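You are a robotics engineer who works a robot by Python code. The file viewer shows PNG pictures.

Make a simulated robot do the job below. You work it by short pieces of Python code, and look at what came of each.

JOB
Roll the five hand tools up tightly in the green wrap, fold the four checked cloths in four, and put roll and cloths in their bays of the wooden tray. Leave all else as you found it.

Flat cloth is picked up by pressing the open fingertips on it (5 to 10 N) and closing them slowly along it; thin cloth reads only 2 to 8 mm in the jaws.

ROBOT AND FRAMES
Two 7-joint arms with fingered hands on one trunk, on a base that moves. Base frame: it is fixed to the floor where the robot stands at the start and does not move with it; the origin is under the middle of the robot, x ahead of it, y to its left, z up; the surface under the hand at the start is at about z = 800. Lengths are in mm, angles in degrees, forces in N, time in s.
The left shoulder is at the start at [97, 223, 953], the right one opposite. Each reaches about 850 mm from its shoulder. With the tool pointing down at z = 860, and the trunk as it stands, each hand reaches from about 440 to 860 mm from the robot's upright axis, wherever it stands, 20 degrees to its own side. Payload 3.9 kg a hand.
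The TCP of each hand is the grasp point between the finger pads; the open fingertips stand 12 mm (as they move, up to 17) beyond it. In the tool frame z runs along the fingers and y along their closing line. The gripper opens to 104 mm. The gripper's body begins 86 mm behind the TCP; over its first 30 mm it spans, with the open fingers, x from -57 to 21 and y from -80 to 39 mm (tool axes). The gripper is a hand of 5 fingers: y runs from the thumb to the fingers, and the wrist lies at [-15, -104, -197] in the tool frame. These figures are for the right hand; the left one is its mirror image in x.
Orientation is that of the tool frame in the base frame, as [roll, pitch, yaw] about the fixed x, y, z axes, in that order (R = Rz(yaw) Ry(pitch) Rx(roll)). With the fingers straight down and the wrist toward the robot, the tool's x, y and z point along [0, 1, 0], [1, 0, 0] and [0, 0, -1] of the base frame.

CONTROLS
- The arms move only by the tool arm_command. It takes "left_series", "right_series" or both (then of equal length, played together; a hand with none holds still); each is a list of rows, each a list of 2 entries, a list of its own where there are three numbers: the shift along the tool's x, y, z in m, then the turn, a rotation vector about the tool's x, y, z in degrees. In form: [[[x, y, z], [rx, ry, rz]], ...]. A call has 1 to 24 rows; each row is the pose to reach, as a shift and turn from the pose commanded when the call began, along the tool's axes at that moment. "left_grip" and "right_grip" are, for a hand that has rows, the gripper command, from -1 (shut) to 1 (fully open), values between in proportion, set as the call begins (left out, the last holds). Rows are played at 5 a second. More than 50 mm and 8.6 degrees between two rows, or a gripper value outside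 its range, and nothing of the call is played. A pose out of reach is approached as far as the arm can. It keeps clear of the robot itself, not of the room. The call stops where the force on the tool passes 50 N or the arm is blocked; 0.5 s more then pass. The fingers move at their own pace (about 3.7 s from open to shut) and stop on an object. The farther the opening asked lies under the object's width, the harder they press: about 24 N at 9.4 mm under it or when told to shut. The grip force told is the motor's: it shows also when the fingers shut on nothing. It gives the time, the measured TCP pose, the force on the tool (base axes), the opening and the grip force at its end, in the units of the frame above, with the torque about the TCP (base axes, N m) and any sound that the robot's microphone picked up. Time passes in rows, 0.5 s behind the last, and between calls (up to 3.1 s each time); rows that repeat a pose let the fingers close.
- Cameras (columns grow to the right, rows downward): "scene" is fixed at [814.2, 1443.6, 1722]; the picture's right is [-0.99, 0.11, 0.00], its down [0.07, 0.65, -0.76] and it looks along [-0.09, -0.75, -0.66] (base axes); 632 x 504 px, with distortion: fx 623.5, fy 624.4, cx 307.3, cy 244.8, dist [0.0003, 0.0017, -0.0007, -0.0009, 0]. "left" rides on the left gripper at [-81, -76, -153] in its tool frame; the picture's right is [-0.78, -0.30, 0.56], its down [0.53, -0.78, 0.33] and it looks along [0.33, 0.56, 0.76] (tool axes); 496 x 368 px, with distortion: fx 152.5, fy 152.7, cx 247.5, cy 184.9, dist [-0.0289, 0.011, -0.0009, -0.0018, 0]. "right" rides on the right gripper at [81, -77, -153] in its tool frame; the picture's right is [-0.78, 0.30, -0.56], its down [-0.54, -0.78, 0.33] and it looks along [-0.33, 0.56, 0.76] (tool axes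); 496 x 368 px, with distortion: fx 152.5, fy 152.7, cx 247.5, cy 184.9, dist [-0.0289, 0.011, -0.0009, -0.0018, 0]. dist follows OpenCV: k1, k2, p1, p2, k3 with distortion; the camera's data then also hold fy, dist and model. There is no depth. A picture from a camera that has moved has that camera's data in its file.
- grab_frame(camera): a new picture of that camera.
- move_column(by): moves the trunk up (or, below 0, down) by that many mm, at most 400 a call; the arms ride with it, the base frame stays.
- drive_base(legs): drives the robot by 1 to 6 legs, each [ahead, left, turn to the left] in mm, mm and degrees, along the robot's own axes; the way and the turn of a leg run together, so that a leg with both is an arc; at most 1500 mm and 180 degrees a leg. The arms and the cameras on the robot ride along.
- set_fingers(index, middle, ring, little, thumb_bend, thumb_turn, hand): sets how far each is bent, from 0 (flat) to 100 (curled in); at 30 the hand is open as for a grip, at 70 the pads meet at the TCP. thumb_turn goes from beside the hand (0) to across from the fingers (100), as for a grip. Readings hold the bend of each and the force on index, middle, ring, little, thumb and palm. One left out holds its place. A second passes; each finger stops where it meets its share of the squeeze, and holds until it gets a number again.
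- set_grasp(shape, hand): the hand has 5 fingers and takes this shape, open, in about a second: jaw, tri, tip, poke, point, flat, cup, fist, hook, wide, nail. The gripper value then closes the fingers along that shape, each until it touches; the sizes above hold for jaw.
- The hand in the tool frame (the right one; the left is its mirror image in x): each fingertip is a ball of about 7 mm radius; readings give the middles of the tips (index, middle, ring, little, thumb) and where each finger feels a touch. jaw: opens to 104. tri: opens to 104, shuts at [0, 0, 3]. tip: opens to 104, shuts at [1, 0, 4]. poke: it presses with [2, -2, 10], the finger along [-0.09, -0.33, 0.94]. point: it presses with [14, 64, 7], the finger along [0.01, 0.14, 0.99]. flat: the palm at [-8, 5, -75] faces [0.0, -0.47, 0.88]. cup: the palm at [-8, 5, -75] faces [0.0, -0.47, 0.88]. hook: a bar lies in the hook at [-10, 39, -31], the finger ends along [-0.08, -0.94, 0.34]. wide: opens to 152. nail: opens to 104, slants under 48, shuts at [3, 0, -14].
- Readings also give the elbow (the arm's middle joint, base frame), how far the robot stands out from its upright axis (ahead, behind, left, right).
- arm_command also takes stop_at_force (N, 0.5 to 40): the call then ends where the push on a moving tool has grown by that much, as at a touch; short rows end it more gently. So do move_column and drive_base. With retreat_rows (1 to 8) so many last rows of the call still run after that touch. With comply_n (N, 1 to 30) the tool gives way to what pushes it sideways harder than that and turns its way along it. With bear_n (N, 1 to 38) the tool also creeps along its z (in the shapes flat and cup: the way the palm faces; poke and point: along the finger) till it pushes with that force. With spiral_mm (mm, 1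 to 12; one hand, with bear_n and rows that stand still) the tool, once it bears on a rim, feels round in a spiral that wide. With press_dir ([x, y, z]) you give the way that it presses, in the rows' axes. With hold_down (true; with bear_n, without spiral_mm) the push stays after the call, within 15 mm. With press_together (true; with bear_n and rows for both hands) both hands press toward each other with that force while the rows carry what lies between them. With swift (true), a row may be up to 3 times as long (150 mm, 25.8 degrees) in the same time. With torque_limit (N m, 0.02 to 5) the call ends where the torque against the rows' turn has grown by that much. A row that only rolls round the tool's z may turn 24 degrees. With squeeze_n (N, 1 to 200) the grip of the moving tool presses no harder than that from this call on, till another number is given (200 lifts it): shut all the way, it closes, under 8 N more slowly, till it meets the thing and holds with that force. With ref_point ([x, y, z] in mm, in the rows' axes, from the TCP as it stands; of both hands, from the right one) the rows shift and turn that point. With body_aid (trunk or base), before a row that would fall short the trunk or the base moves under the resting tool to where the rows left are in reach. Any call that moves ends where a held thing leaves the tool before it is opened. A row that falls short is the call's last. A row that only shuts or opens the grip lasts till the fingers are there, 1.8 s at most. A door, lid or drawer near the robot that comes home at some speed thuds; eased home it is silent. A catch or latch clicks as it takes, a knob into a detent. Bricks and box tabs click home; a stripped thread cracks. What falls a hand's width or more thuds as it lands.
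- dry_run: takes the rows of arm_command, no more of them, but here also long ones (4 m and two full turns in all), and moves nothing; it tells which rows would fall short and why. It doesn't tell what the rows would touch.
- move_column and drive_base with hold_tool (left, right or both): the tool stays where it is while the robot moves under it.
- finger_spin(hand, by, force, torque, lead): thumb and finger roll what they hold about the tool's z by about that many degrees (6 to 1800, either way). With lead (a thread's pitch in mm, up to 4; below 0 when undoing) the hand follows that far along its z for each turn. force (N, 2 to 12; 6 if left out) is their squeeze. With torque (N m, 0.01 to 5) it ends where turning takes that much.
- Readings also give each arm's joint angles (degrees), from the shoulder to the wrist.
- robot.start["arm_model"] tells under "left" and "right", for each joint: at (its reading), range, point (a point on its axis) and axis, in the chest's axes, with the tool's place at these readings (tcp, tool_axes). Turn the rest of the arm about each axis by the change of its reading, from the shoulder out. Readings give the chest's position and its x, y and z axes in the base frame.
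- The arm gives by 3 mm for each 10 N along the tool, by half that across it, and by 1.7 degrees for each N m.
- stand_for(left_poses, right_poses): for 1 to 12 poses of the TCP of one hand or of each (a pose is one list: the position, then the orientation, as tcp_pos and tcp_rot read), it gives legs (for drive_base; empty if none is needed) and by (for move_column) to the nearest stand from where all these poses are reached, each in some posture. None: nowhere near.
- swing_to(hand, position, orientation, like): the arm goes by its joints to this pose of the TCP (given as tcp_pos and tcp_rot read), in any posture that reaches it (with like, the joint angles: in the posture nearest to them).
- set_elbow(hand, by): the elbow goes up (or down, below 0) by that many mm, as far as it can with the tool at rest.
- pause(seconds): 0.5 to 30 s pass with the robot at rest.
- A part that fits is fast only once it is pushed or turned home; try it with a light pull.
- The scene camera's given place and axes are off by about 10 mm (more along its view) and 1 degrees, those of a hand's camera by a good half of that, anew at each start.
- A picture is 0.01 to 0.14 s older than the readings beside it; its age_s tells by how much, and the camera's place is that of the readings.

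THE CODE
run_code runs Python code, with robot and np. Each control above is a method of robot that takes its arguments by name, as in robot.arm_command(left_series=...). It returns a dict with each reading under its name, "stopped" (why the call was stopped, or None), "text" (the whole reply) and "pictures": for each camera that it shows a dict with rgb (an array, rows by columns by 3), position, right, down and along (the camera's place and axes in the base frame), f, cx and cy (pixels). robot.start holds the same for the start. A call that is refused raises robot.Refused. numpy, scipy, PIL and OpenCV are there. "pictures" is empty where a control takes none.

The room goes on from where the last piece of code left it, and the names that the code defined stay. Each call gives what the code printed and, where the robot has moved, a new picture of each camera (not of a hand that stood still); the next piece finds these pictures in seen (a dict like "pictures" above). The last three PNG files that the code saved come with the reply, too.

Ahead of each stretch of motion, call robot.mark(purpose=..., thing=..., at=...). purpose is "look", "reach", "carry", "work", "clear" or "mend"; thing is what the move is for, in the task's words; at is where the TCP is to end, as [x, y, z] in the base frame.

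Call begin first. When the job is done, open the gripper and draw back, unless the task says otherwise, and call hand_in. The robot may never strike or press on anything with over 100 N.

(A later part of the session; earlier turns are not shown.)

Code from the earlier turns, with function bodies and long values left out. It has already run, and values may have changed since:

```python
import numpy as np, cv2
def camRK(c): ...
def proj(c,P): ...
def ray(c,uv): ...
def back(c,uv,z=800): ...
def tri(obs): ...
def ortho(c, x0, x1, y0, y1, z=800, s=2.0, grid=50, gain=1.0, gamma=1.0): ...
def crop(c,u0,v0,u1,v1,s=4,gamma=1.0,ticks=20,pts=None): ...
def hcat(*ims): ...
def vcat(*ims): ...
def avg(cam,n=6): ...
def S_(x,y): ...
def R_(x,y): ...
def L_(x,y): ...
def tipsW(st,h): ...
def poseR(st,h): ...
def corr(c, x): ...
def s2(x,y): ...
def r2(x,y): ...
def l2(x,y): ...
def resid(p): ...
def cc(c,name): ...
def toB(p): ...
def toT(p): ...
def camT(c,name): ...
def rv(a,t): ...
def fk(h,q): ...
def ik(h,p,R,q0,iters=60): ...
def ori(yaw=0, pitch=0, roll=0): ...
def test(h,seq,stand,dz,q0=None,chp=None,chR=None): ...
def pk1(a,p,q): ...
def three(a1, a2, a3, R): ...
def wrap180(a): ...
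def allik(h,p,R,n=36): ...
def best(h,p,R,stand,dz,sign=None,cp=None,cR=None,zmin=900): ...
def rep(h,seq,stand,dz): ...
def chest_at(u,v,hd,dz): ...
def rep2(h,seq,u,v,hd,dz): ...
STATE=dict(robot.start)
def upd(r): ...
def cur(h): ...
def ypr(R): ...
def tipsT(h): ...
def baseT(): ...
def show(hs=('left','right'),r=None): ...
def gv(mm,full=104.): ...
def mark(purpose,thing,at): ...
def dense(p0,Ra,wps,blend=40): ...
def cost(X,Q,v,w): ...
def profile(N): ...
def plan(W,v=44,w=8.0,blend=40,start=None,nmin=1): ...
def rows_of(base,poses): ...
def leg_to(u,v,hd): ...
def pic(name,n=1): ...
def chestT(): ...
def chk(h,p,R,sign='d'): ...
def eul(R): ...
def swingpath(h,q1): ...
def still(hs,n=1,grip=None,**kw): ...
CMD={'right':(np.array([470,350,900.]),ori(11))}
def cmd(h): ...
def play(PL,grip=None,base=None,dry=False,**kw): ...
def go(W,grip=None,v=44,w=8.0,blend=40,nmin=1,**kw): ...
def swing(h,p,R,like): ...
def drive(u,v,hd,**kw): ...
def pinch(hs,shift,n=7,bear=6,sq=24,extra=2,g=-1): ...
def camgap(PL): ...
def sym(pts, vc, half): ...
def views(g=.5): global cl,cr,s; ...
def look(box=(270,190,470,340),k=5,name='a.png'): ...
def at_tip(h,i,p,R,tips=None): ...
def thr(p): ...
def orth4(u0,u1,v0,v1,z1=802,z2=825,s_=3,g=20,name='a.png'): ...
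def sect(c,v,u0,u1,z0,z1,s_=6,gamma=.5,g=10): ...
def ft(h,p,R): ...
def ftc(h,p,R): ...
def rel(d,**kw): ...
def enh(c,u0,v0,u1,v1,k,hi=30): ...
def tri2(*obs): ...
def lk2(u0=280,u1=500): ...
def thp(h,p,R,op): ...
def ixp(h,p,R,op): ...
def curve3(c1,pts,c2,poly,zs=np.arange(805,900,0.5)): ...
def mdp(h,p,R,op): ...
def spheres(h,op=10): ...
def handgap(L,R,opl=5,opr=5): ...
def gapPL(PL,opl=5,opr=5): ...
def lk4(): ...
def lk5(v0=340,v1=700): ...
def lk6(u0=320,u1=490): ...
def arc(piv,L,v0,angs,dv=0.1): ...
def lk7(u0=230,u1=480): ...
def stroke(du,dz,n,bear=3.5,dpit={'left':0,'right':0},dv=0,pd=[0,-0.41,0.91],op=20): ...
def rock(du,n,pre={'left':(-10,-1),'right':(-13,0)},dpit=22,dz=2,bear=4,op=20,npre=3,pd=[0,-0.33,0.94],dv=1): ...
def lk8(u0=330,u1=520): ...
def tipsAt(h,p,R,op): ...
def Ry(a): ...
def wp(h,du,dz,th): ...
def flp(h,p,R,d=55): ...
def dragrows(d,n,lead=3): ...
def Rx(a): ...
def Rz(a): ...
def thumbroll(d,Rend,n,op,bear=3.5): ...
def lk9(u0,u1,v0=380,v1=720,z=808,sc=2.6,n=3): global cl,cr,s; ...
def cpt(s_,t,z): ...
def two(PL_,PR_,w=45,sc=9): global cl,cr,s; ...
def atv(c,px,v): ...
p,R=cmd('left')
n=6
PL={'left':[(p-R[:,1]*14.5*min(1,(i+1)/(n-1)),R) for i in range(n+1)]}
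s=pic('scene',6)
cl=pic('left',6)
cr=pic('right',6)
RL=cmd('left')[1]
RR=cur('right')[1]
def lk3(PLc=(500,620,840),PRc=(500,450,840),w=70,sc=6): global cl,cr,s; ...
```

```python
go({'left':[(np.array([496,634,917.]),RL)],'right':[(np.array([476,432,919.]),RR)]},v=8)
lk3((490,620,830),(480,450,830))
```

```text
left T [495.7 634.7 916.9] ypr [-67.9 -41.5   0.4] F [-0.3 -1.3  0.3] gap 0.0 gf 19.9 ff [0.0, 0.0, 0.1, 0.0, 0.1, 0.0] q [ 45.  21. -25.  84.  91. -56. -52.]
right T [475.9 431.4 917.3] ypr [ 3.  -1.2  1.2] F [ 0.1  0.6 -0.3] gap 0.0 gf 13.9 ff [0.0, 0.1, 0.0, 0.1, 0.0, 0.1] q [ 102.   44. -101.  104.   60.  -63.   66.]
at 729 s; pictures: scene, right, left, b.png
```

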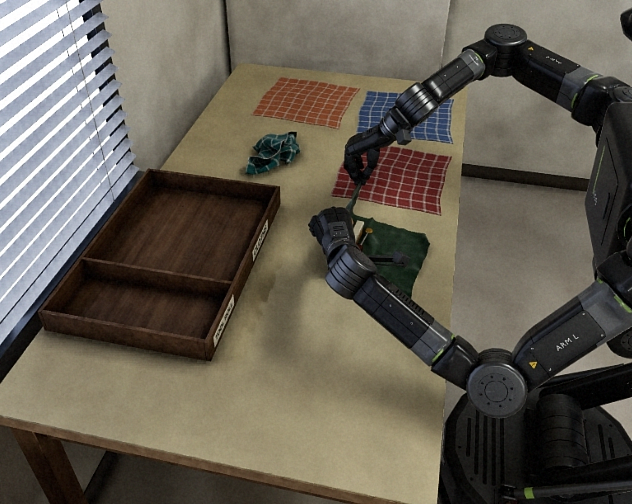

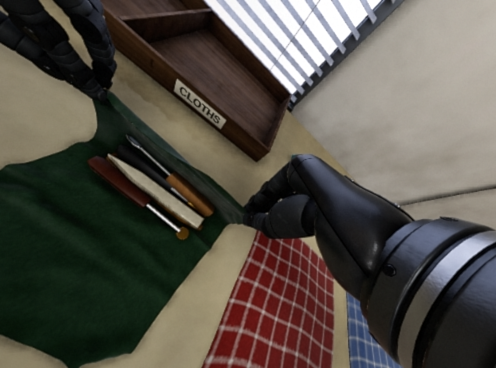

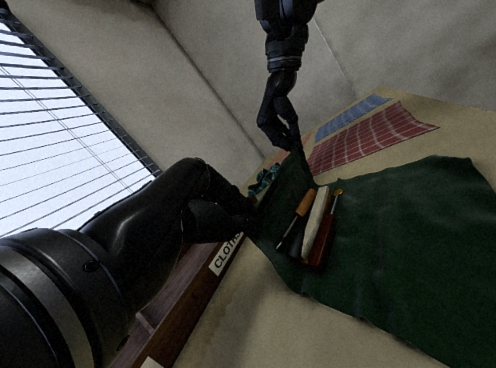

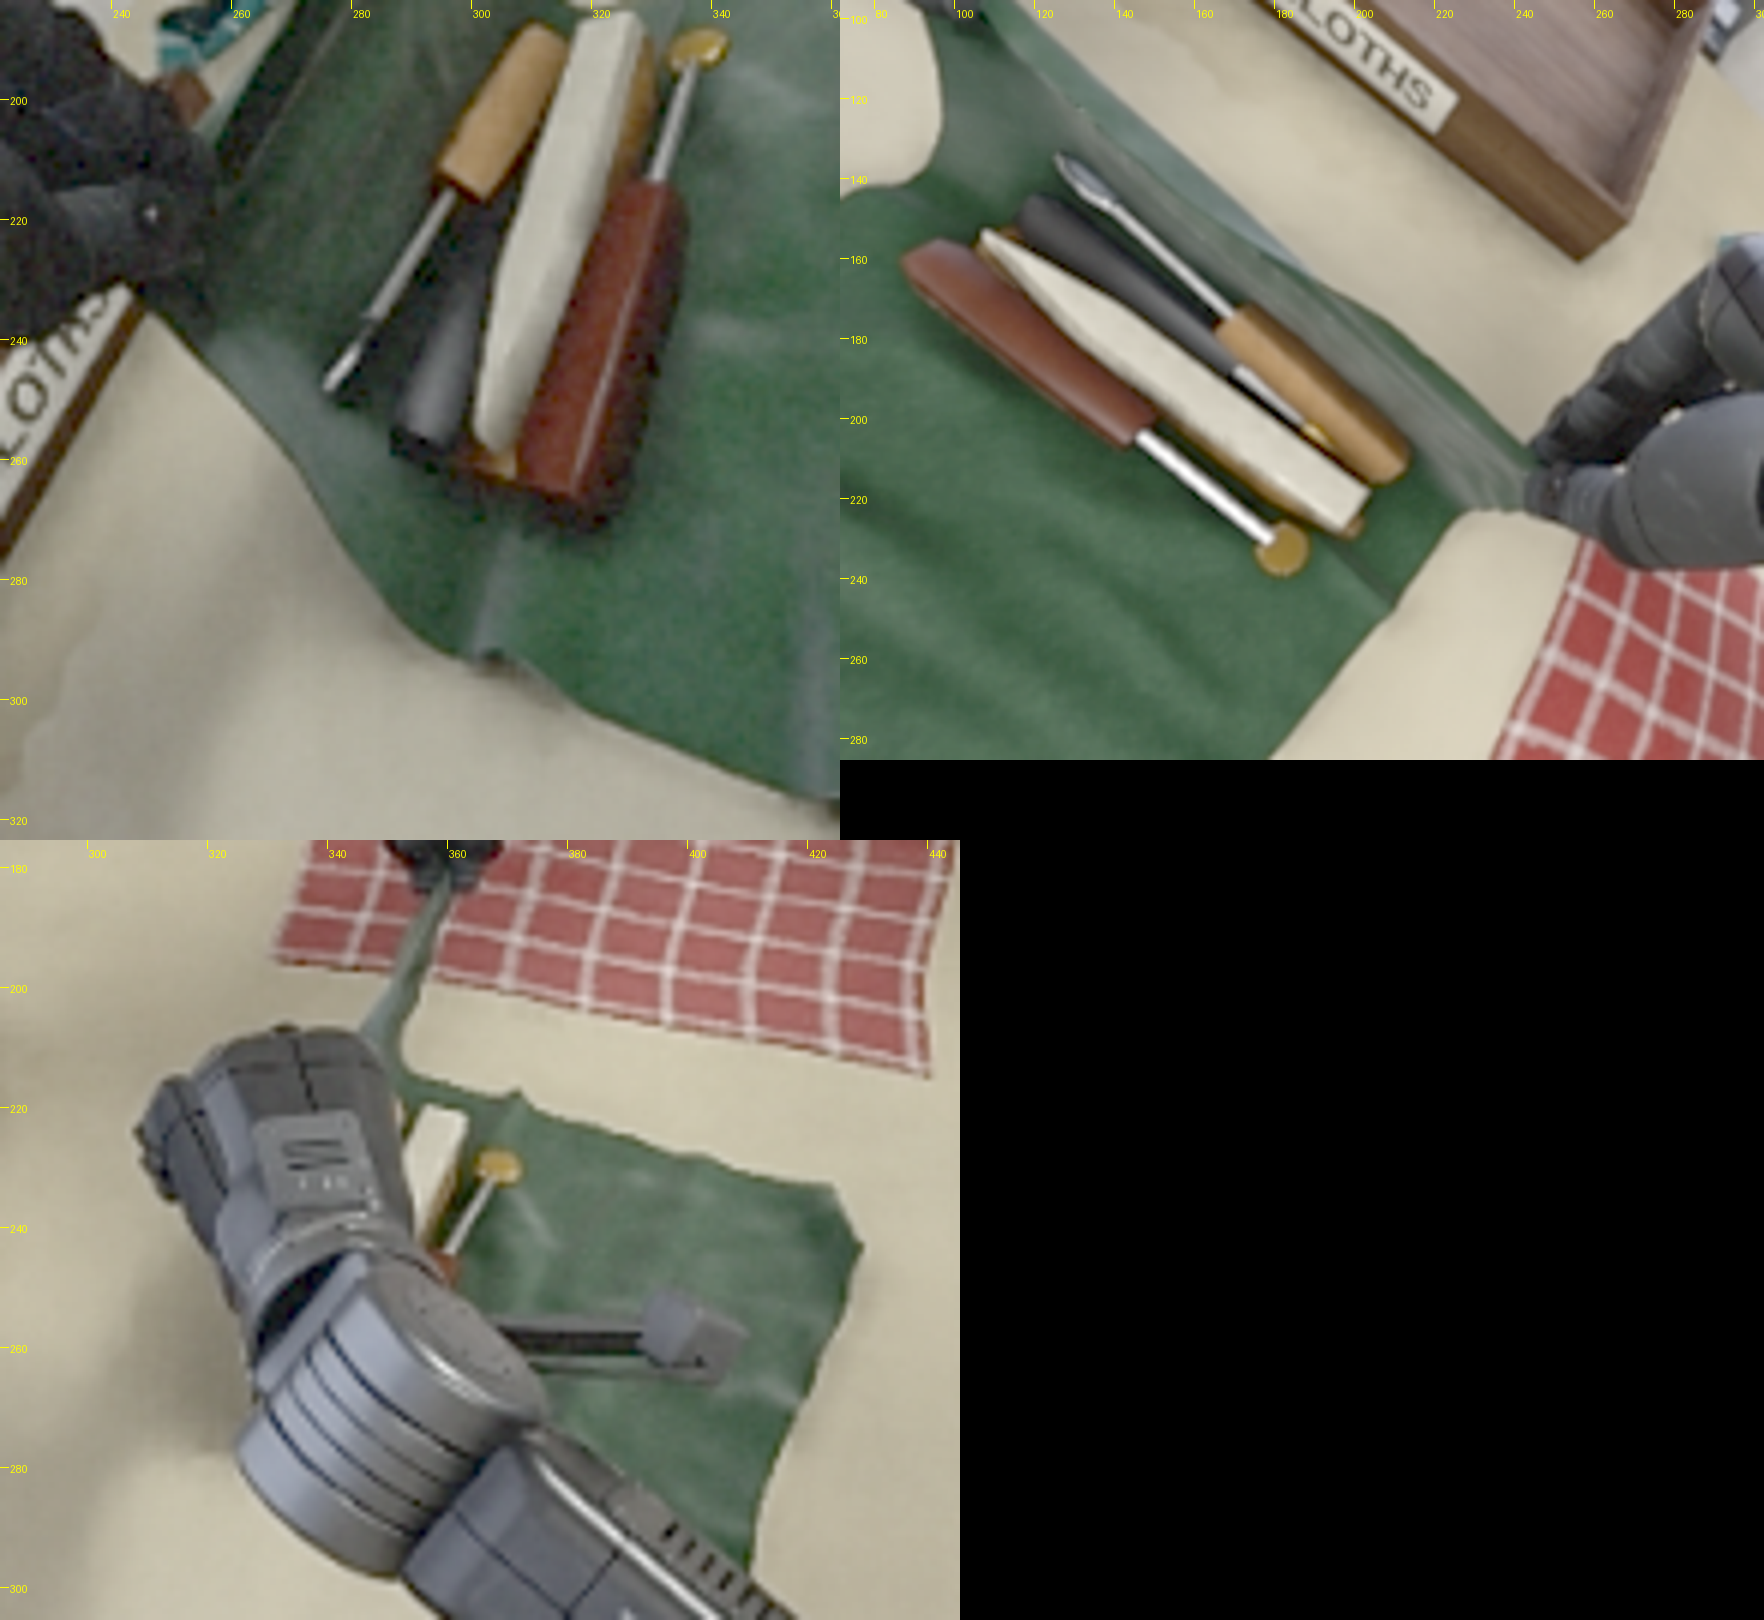

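```python
print('spoon',tri2((cl,276,248),(cr,126,133.5)))
print('white tip',tri2((cl,304,258),(cr,107,153)))
print('disc',tri2((cl,338,191.5),(cr,182,232.5)),tri2((s,368.5,230),(cr,182,232.5)))
print('red neck',tri2((cl,331,214),(cr,146.5,204)))
print('tan neck',tri2((cl,296.5,215),(cr,168.5,174)))
print('tan end',tri2((cl,312,189),(cr,210,213)))
print('black end',tri2((cl,291,258),(cr,118,147)))
print('red end',tri2((cl,313,266),(cr,91,158)))
hcat(ortho(cr,400,560,400,680,z=815,s=3.2,gamma=.4,grid=20),ortho(cl,400,560,400,680,z=815,s=3.2,gamma=.4,grid=20)).save('b.png')
```

```text
spoon (array([512.5, 617.2, 842.1]), [0.6, 0.6])
white tip (array([480.6, 620.3, 821.5]), [2.1, 2.1])
disc (array([440.1, 475.7, 811.8]), [1.1, 1.1]) (array([441.2, 475.7, 810.4]), [0.3, 0.3])
red neck (array([449.4, 539.8, 816.8]), [1.6, 1.6])
tan neck (array([500. , 542.1, 833.8]), [0.3, 0.3])
tan end (array([486.1, 455.3, 824.6]), [0.4, 0.4])
black end (array([498.8, 619.3, 821.5]), [0.0, 0.0])
red end (array([466.9, 629.3, 817.4]), [0.3, 0.3])
at 729 s; pictures: b.png
```

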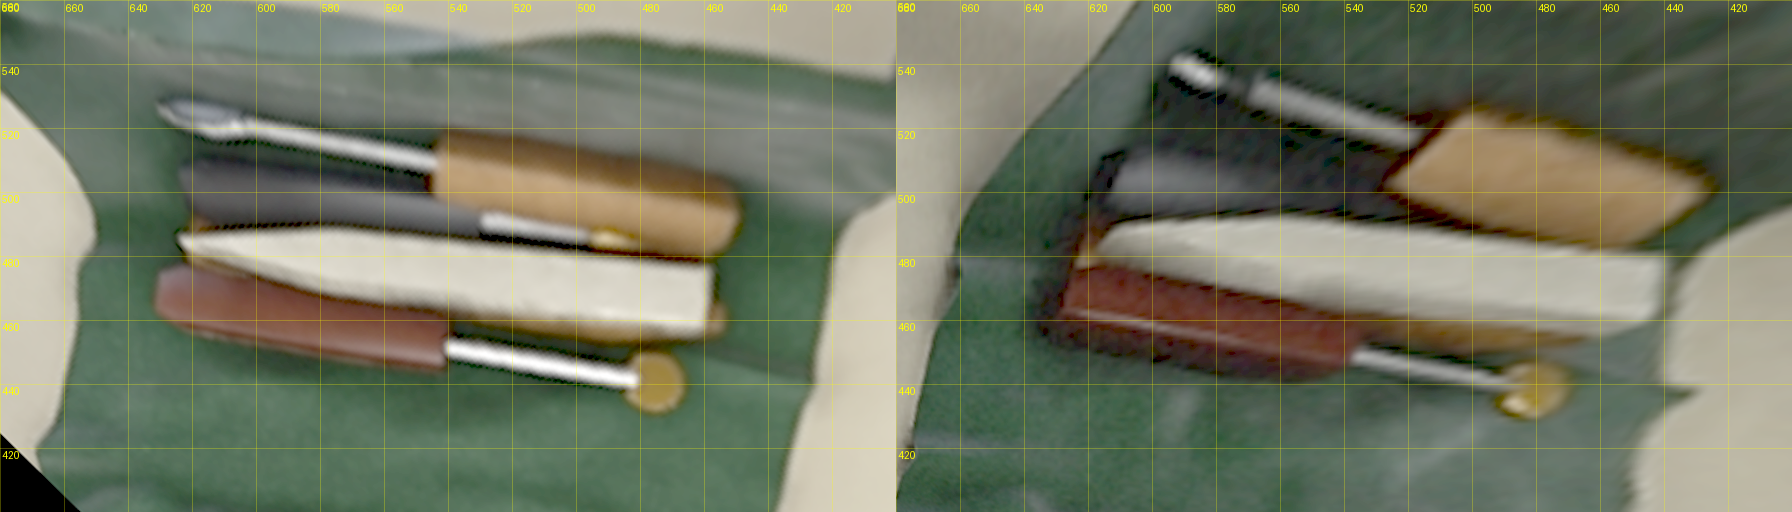

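```python
RL2=Ry(-8)@RL
W={'left':[(np.array([474,637,913.]),Ry(-2)@RL),(np.array([449,641,893.]),Ry(-5)@RL),(np.array([435,643,864.]),RL2)],
   'right':[(np.array([452,435,912.]),ori(3,-10,1)),(np.array([424,439,890.]),ori(3,-20,1)),(np.array([408,441,858.]),ori(3,-30,1))]}
PL=plan(W,v=14,w=4,blend=15,start={h:cmd(h) for h in W}); print(gapPL(PL)); r=play(PL,dry=True)
if 'every row is in reach' in r['text']:
    play(PL); lk3((470,620,830),(460,450,830))
```

```text
(np.float64(158.5), 3, 34)
dry 9 every row is in reach
left fingertips at the last pose, as now bent (base frame): [[605.0, 473.0, 861.0], [624.0, 475.0, 863.0], [640.0, 480.0, 867.0], [653.0, 488.0, 879.0], [613.0, 479.0, 857.0]]
right fingertips at the last pose, as now bent (base frame): [[530.0, 295.0, 854.0], [525.0, 282.0, 853.0], [517.0, 267.0, 855.0], [509.0, 254.0, 866.0], [520.0, 292.0, 849.0]]
left T [435.  643.  864.1] ypr [-74.4 -44.   10.3] F [-0.3 -0.9  0.8] gap 0.0 gf 20.2 ff [0.0, 0.0, 0.0, 0.0, 0.0, 0.0] q [ 29.  24. -22.  96.  92. -50. -64.]
right T [407.  440.8 855.5] ypr [  2.8 -29.9   1.2] F [-0.8  0.8 -1.1] gap 0.0 gf 13.8 ff [0.0, 0.0, 0.1, 0.0, 0.1, 0.0] q [  84.   52. -109.  129.   -4.  -73.  102.]
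at 732 s; pictures: scene, right, left, b.png
```

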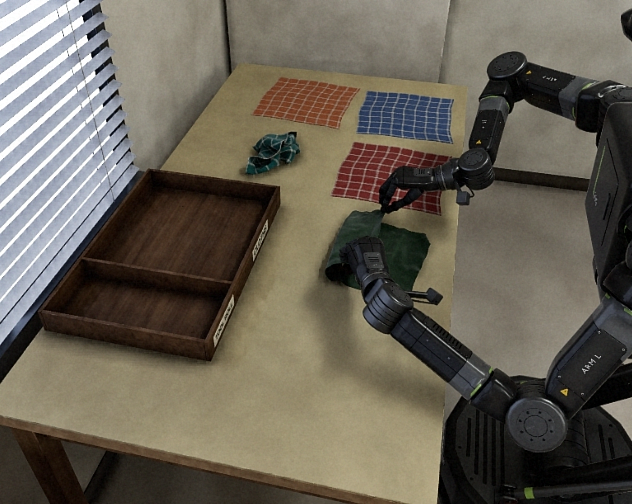

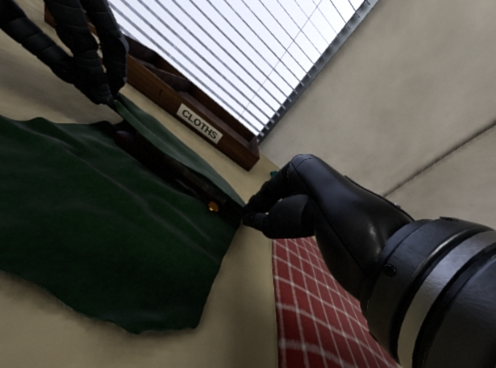

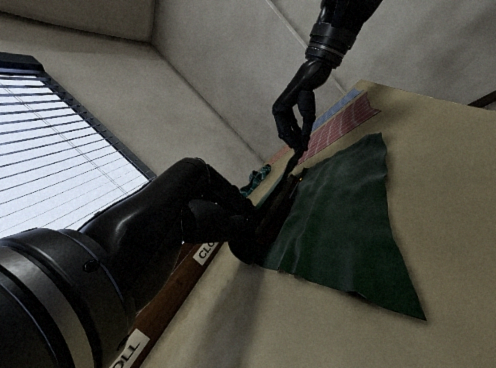

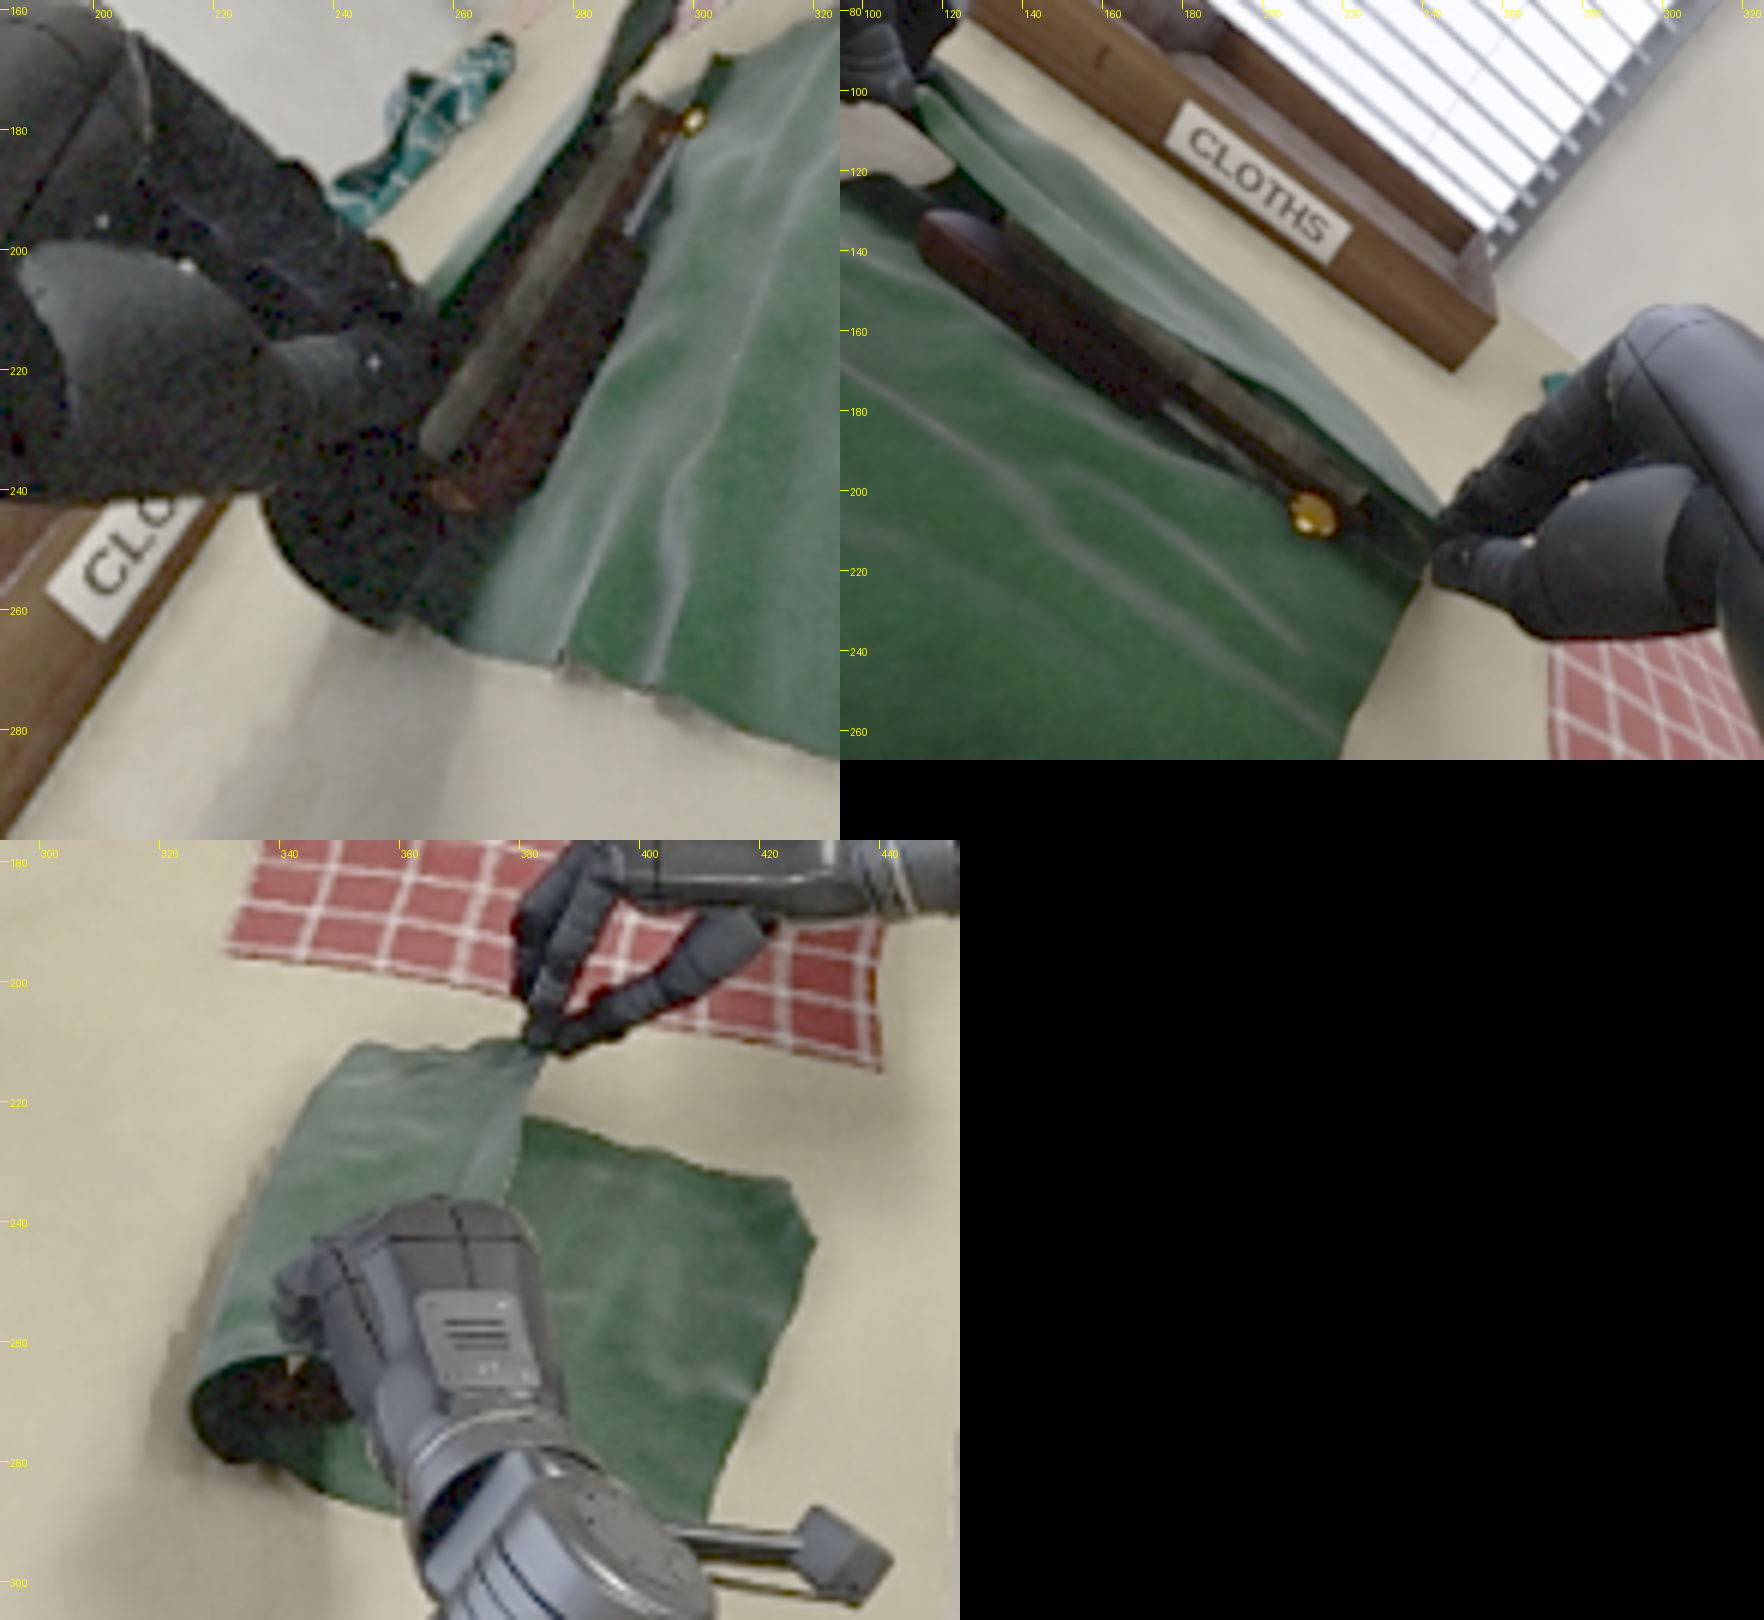

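```python
print('disc',tri2((cl,300,178.5),(cr,213,206)))
vcat(hcat(sect(s,652,410,550,795,875,s_=6.4),sect(cl,652,410,550,795,875,s_=6.4,gamma=.33)),hcat(ortho(s,380,560,400,680,z=825,s=3.2,gamma=.4,grid=20),ortho(cr,380,560,400,680,z=812,s=3.2,gamma=.4,grid=20))).save('b.png')
```

```text
disc (array([437.9, 474.3, 810.9]), [1.6, 1.6])
at 732 s; pictures: b.png
```

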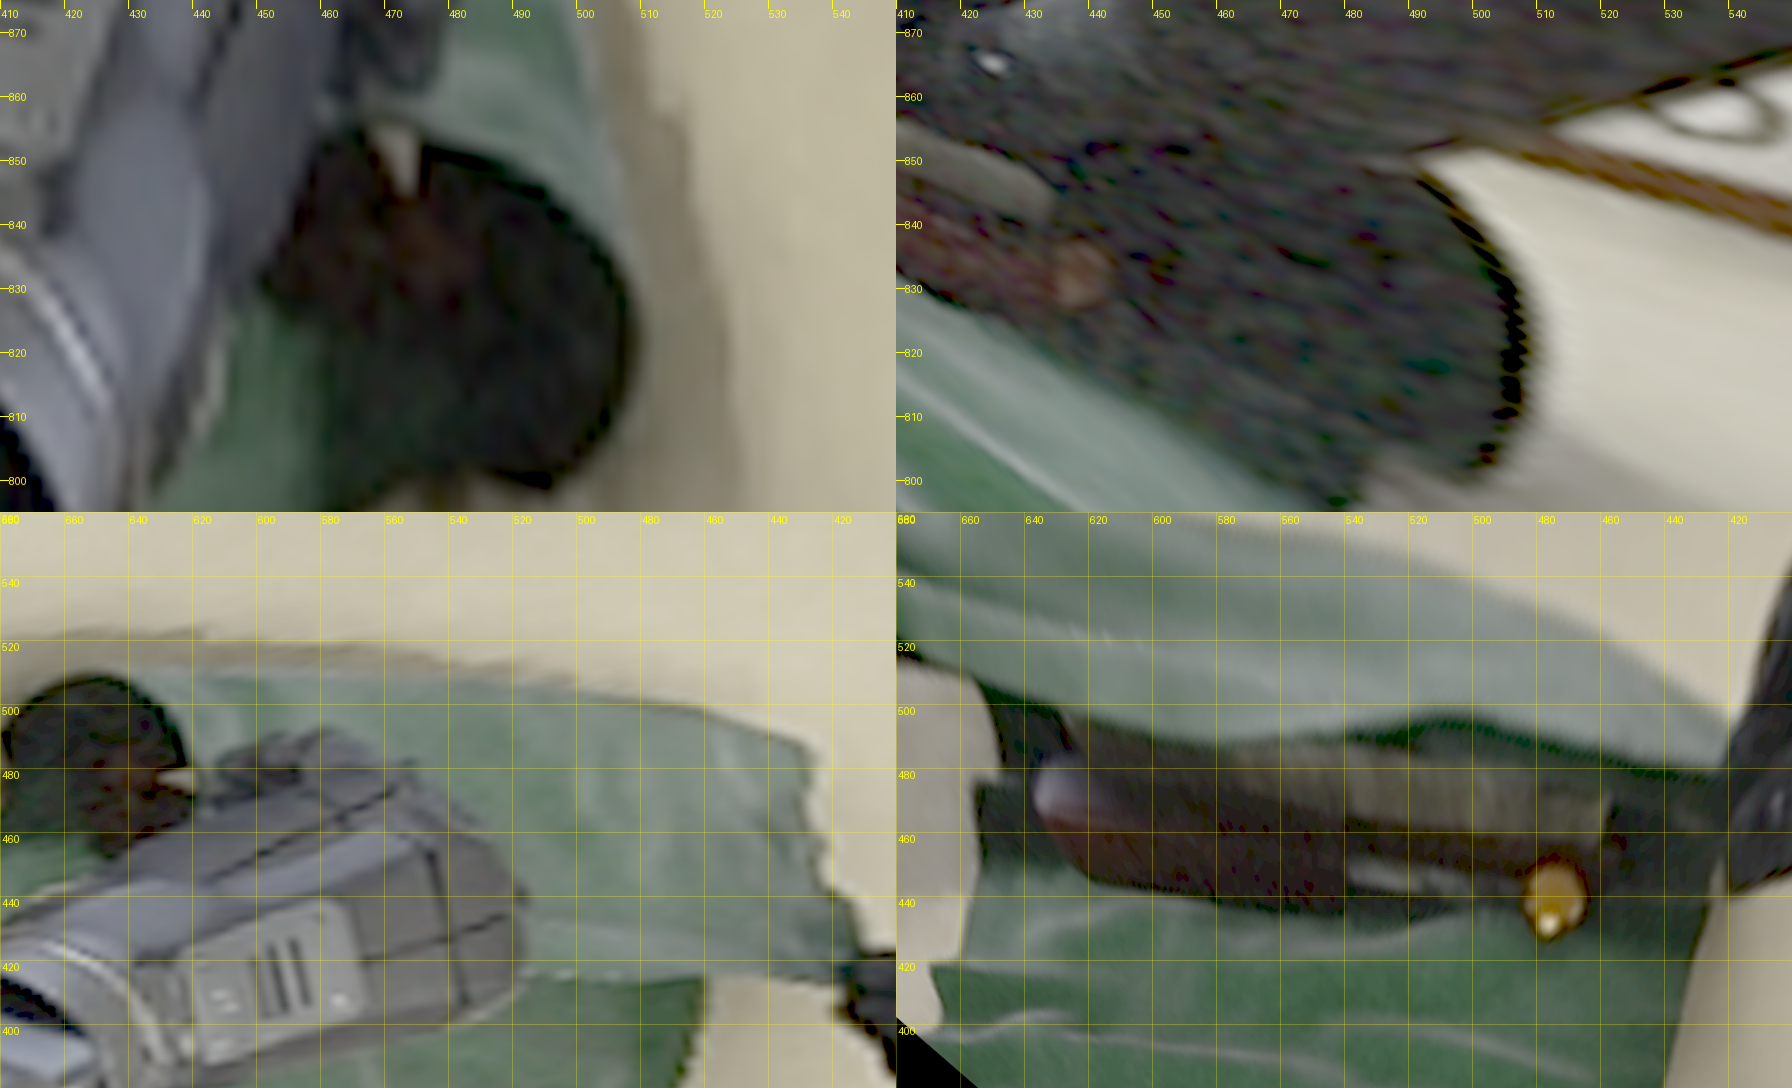

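```python
RL3=Ry(-8)@ori(-68,-38,0); RR3=ori(3,-34,1)
W={'left':[(np.array([440,644,846.]),RL2),(np.array([452,644,833.]),RL3),(np.array([456,644,822.]),RL3)],
   'right':[(np.array([411,442,838.]),ori(3,-32,1)),(np.array([424,443,827.]),RR3),(np.array([429,443,819.]),RR3)]}
PL=plan(W,v=8,w=4,blend=8,start={h:cmd(h) for h in W}); r=play(PL,dry=True)
if 'every row is in reach' in r['text']:
    play(PL,stop_at_force=4); lk3((460,620,820),(440,470,820))
```

```text
dry 8 every row is in reach
left fingertips at the last pose, as now bent (base frame): [[626.0, 467.0, 819.0], [644.0, 469.0, 821.0], [661.0, 474.0, 825.0], [674.0, 481.0, 838.0], [634.0, 474.0, 815.0]]
right fingertips at the last pose, as now bent (base frame): [[552.0, 290.0, 816.0], [546.0, 277.0, 814.0], [538.0, 262.0, 816.0], [528.0, 249.0, 827.0], [541.0, 287.0, 809.0]]
left T [455.9 644.2 822.4] ypr [-74.3 -41.1  10.1] F [-0.8 -1.8  2. ] gap 0.0 gf 20.0 ff [0.1, 0.0, 0.1, 0.0, 0.0, 0.0] q [ 31.  22. -23.  88.  93. -51. -70.]
right T [428.8 442.7 817. ] ypr [  3.  -33.7   1. ] F [-1.1  1.1 -0.5] gap 0.0 gf 14.4 ff [0.1, 0.0, 0.0, 0.1, 0.0, 0.0] q [  78.   48. -111.  121.  -15.  -71.  108.]
at 735 s; pictures: scene, right, left, b.png
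```

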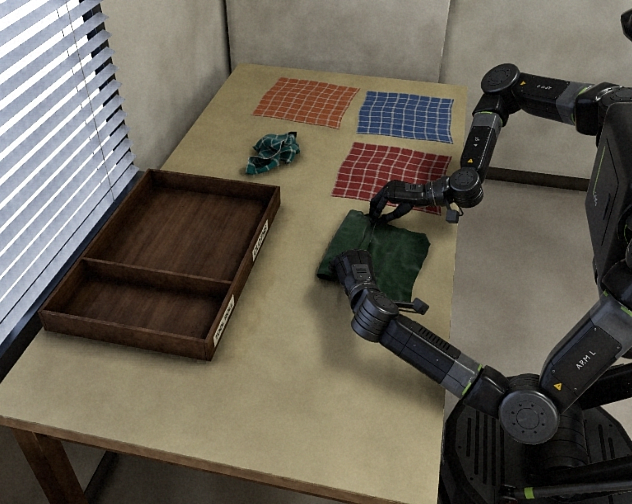

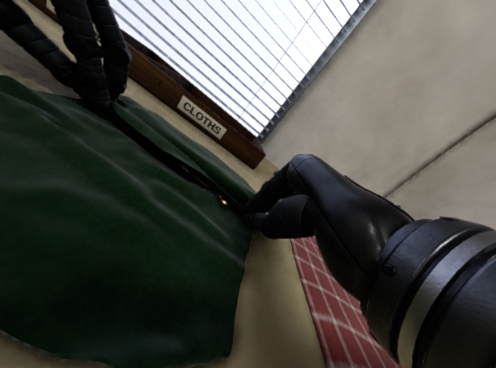

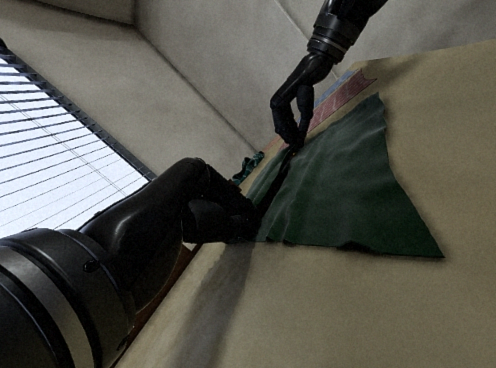

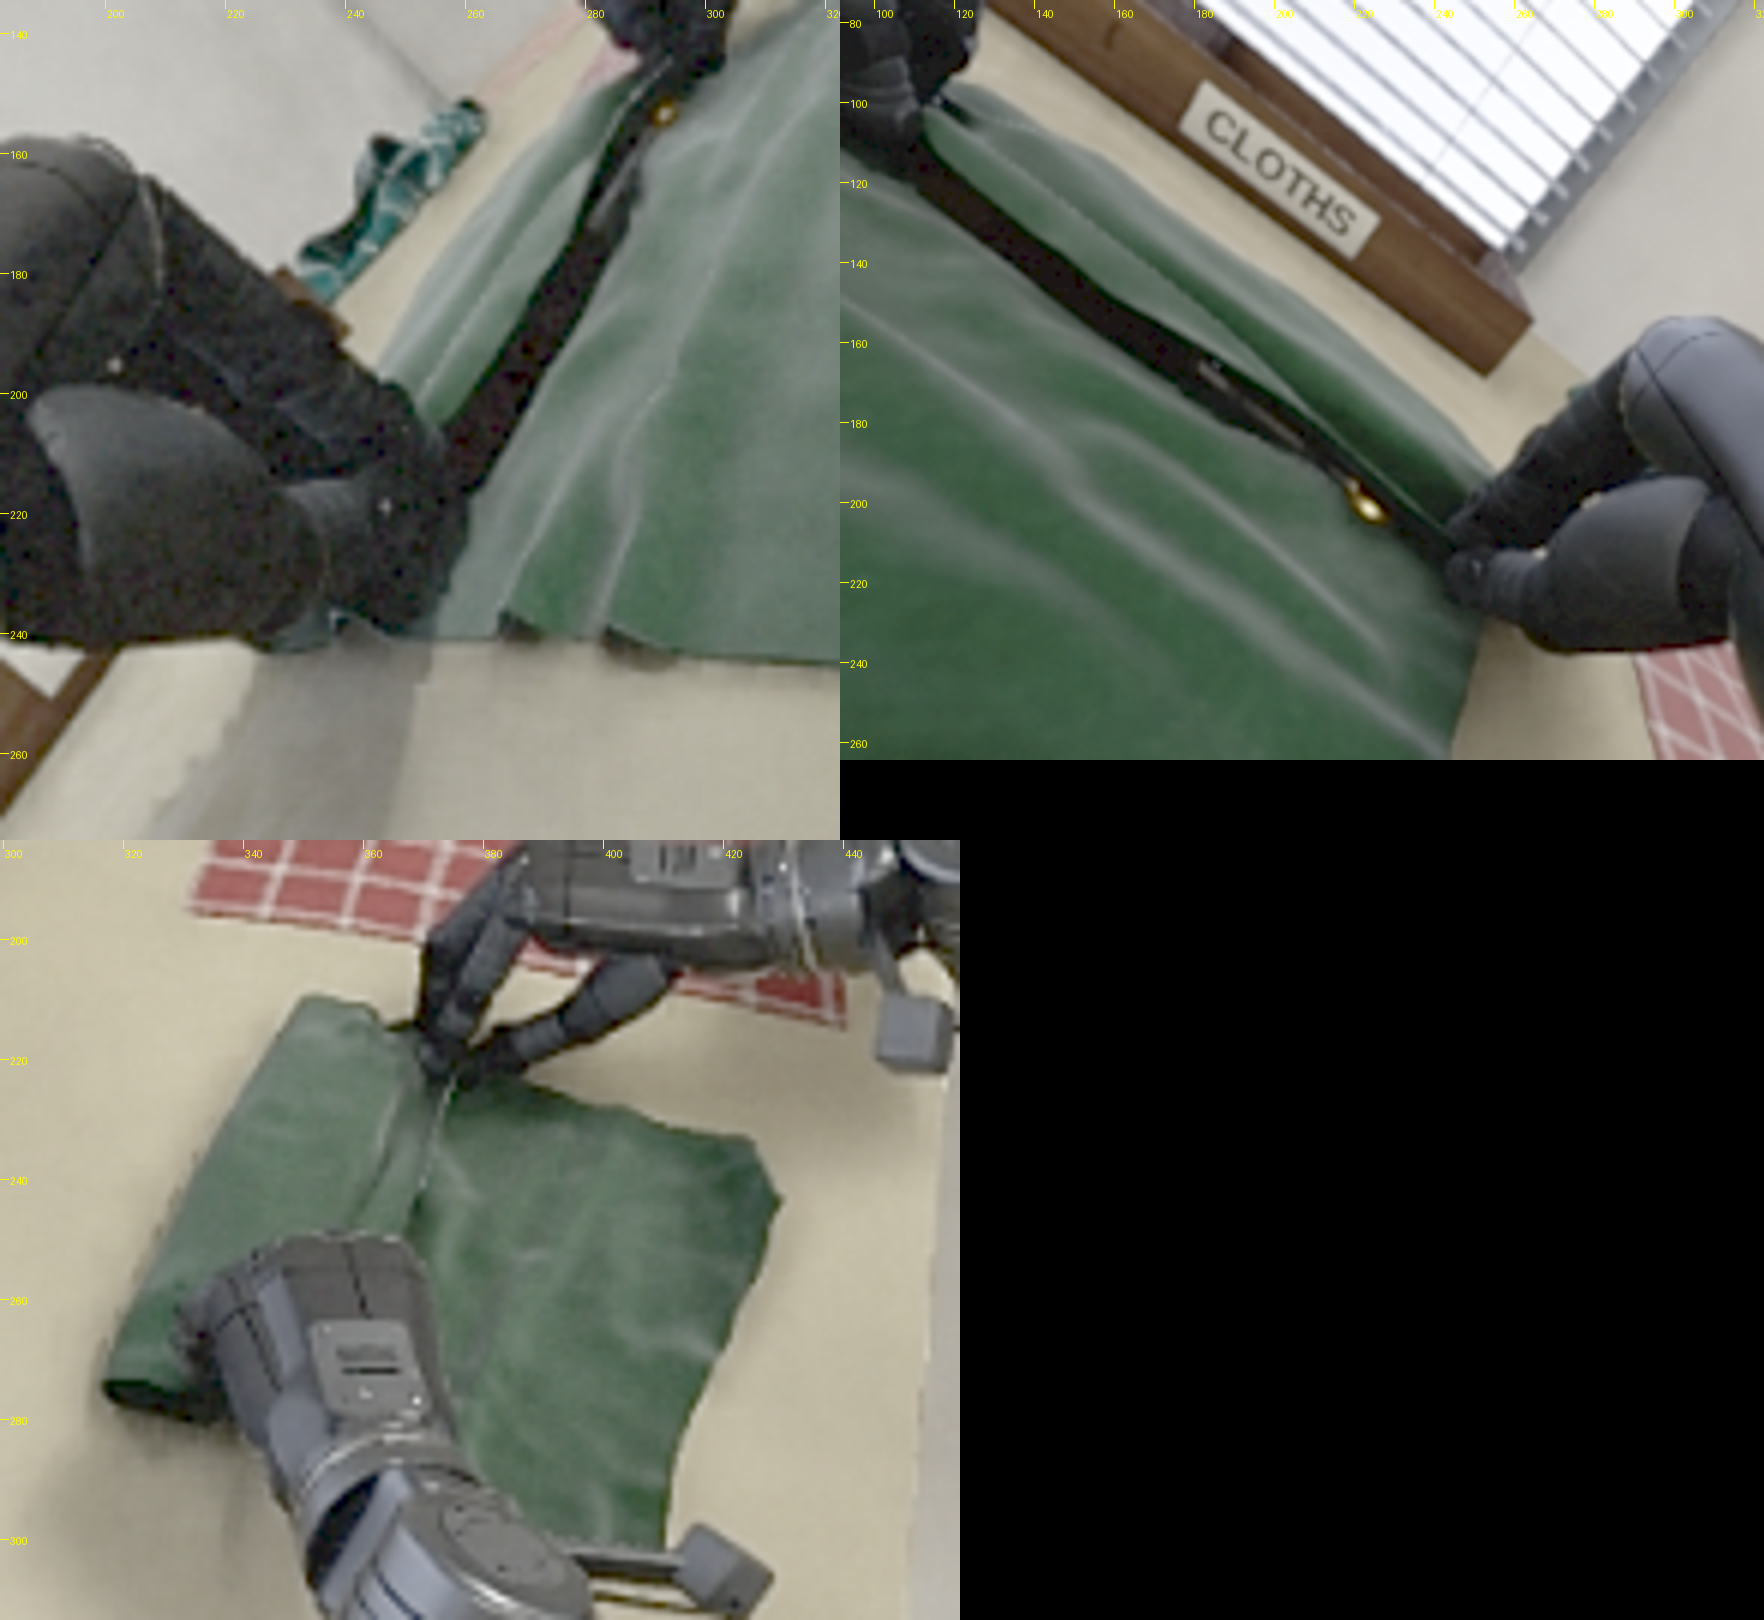

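```python
print('disc',tri2((cl,293.5,153.5),(cr,223,200.5)))
print('edge',tri2((cl,278.5,172),(cr,180,163)),tri2((cl,281.5,161),(cr,202,178)))
vcat(hcat(sect(s,655,410,550,795,875,s_=6.4),sect(s,428,400,540,795,875,s_=6.4)),hcat(ortho(s,380,560,400,680,z=818,s=3.2,gamma=.4,grid=20),ortho(cr,380,560,400,680,z=818,s=3.2,gamma=.4,grid=20))).save('b.png')
```

```text
disc (array([432.5, 477. , 810.3]), [0.2, 0.2])
edge (array([444.7, 540.8, 815.3]), [0.4, 0.4]) (array([441.7, 511.6, 818.4]), [2.5, 2.5])
at 735 s; pictures: b.png
```

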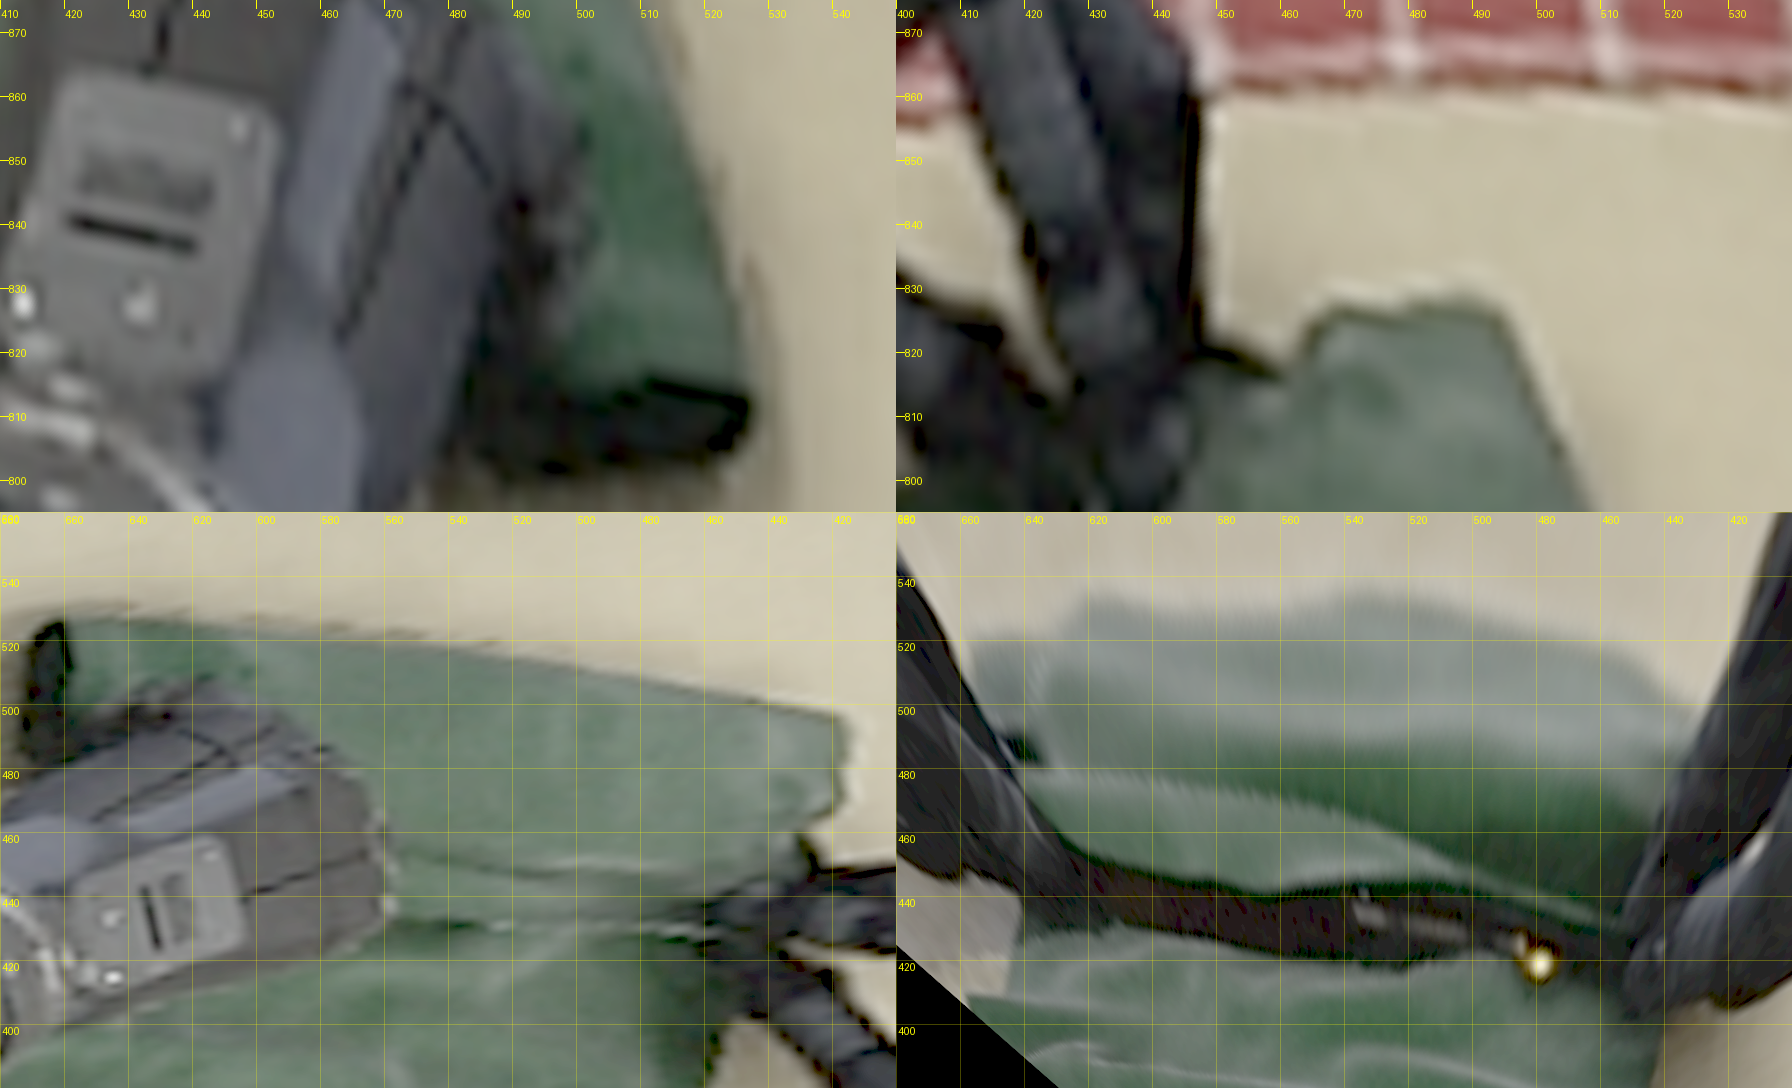

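```python
W={'left':[(np.array([446,645,838.]),RL3),(np.array([431,646,836.]),RL3),(np.array([430,646,826.]),RL3),(np.array([438,646,821.5]),RL3)],
   'right':[(np.array([419,443,833.]),RR3),(np.array([405,444,831.]),RR3),(np.array([404,444,822.]),RR3),(np.array([412,444,818.5]),RR3)]}
PL=plan(W,v=8,w=4,blend=8,start={h:cmd(h) for h in W}); r=play(PL,dry=True)
if 'every row is in reach' in r['text']:
    play(PL); lk3((450,620,820),(430,470,820))
    vcat(hcat(sect(s,655,410,550,795,875,s_=6.4),sect(s,428,400,540,795,875,s_=6.4)),hcat(ortho(s,380,560,400,680,z=818,s=3.2,gamma=.4,grid=20),ortho(cr,380,560,400,680,z=818,s=3.2,gamma=.4,grid=20))).save('c.png')
```

```text
dry 8 every row is in reach
left fingertips at the last pose, as now bent (base frame): [[609.0, 474.0, 819.0], [628.0, 477.0, 820.0], [644.0, 481.0, 825.0], [657.0, 489.0, 837.0], [617.0, 481.0, 814.0]]
right fingertips at the last pose, as now bent (base frame): [[536.0, 296.0, 816.0], [530.0, 283.0, 814.0], [522.0, 268.0, 816.0], [513.0, 255.0, 826.0], [525.0, 294.0, 809.0]]
left T [437.9 646.4 821.6] ypr [-74.3 -41.   10.1] F [-0.5 -1.2  1. ] gap 0.0 gf 19.9 ff [0.0, 0.0, 0.1, 0.1, 0.0, 0.0] q [ 28.  23. -23.  92.  92. -50. -68.]
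right T [411.3 443.7 816.9] ypr [  3.  -33.7   1. ] F [-1.2  0.5  0. ] gap 0.0 gf 13.7 ff [0.0, 0.0, 0.0, 0.0, 0.0, 0.0] q [  77.   49. -112.  124.  -16.  -73.  108.]
at 737 s; pictures: scene, right, left, b.png, c.png
```

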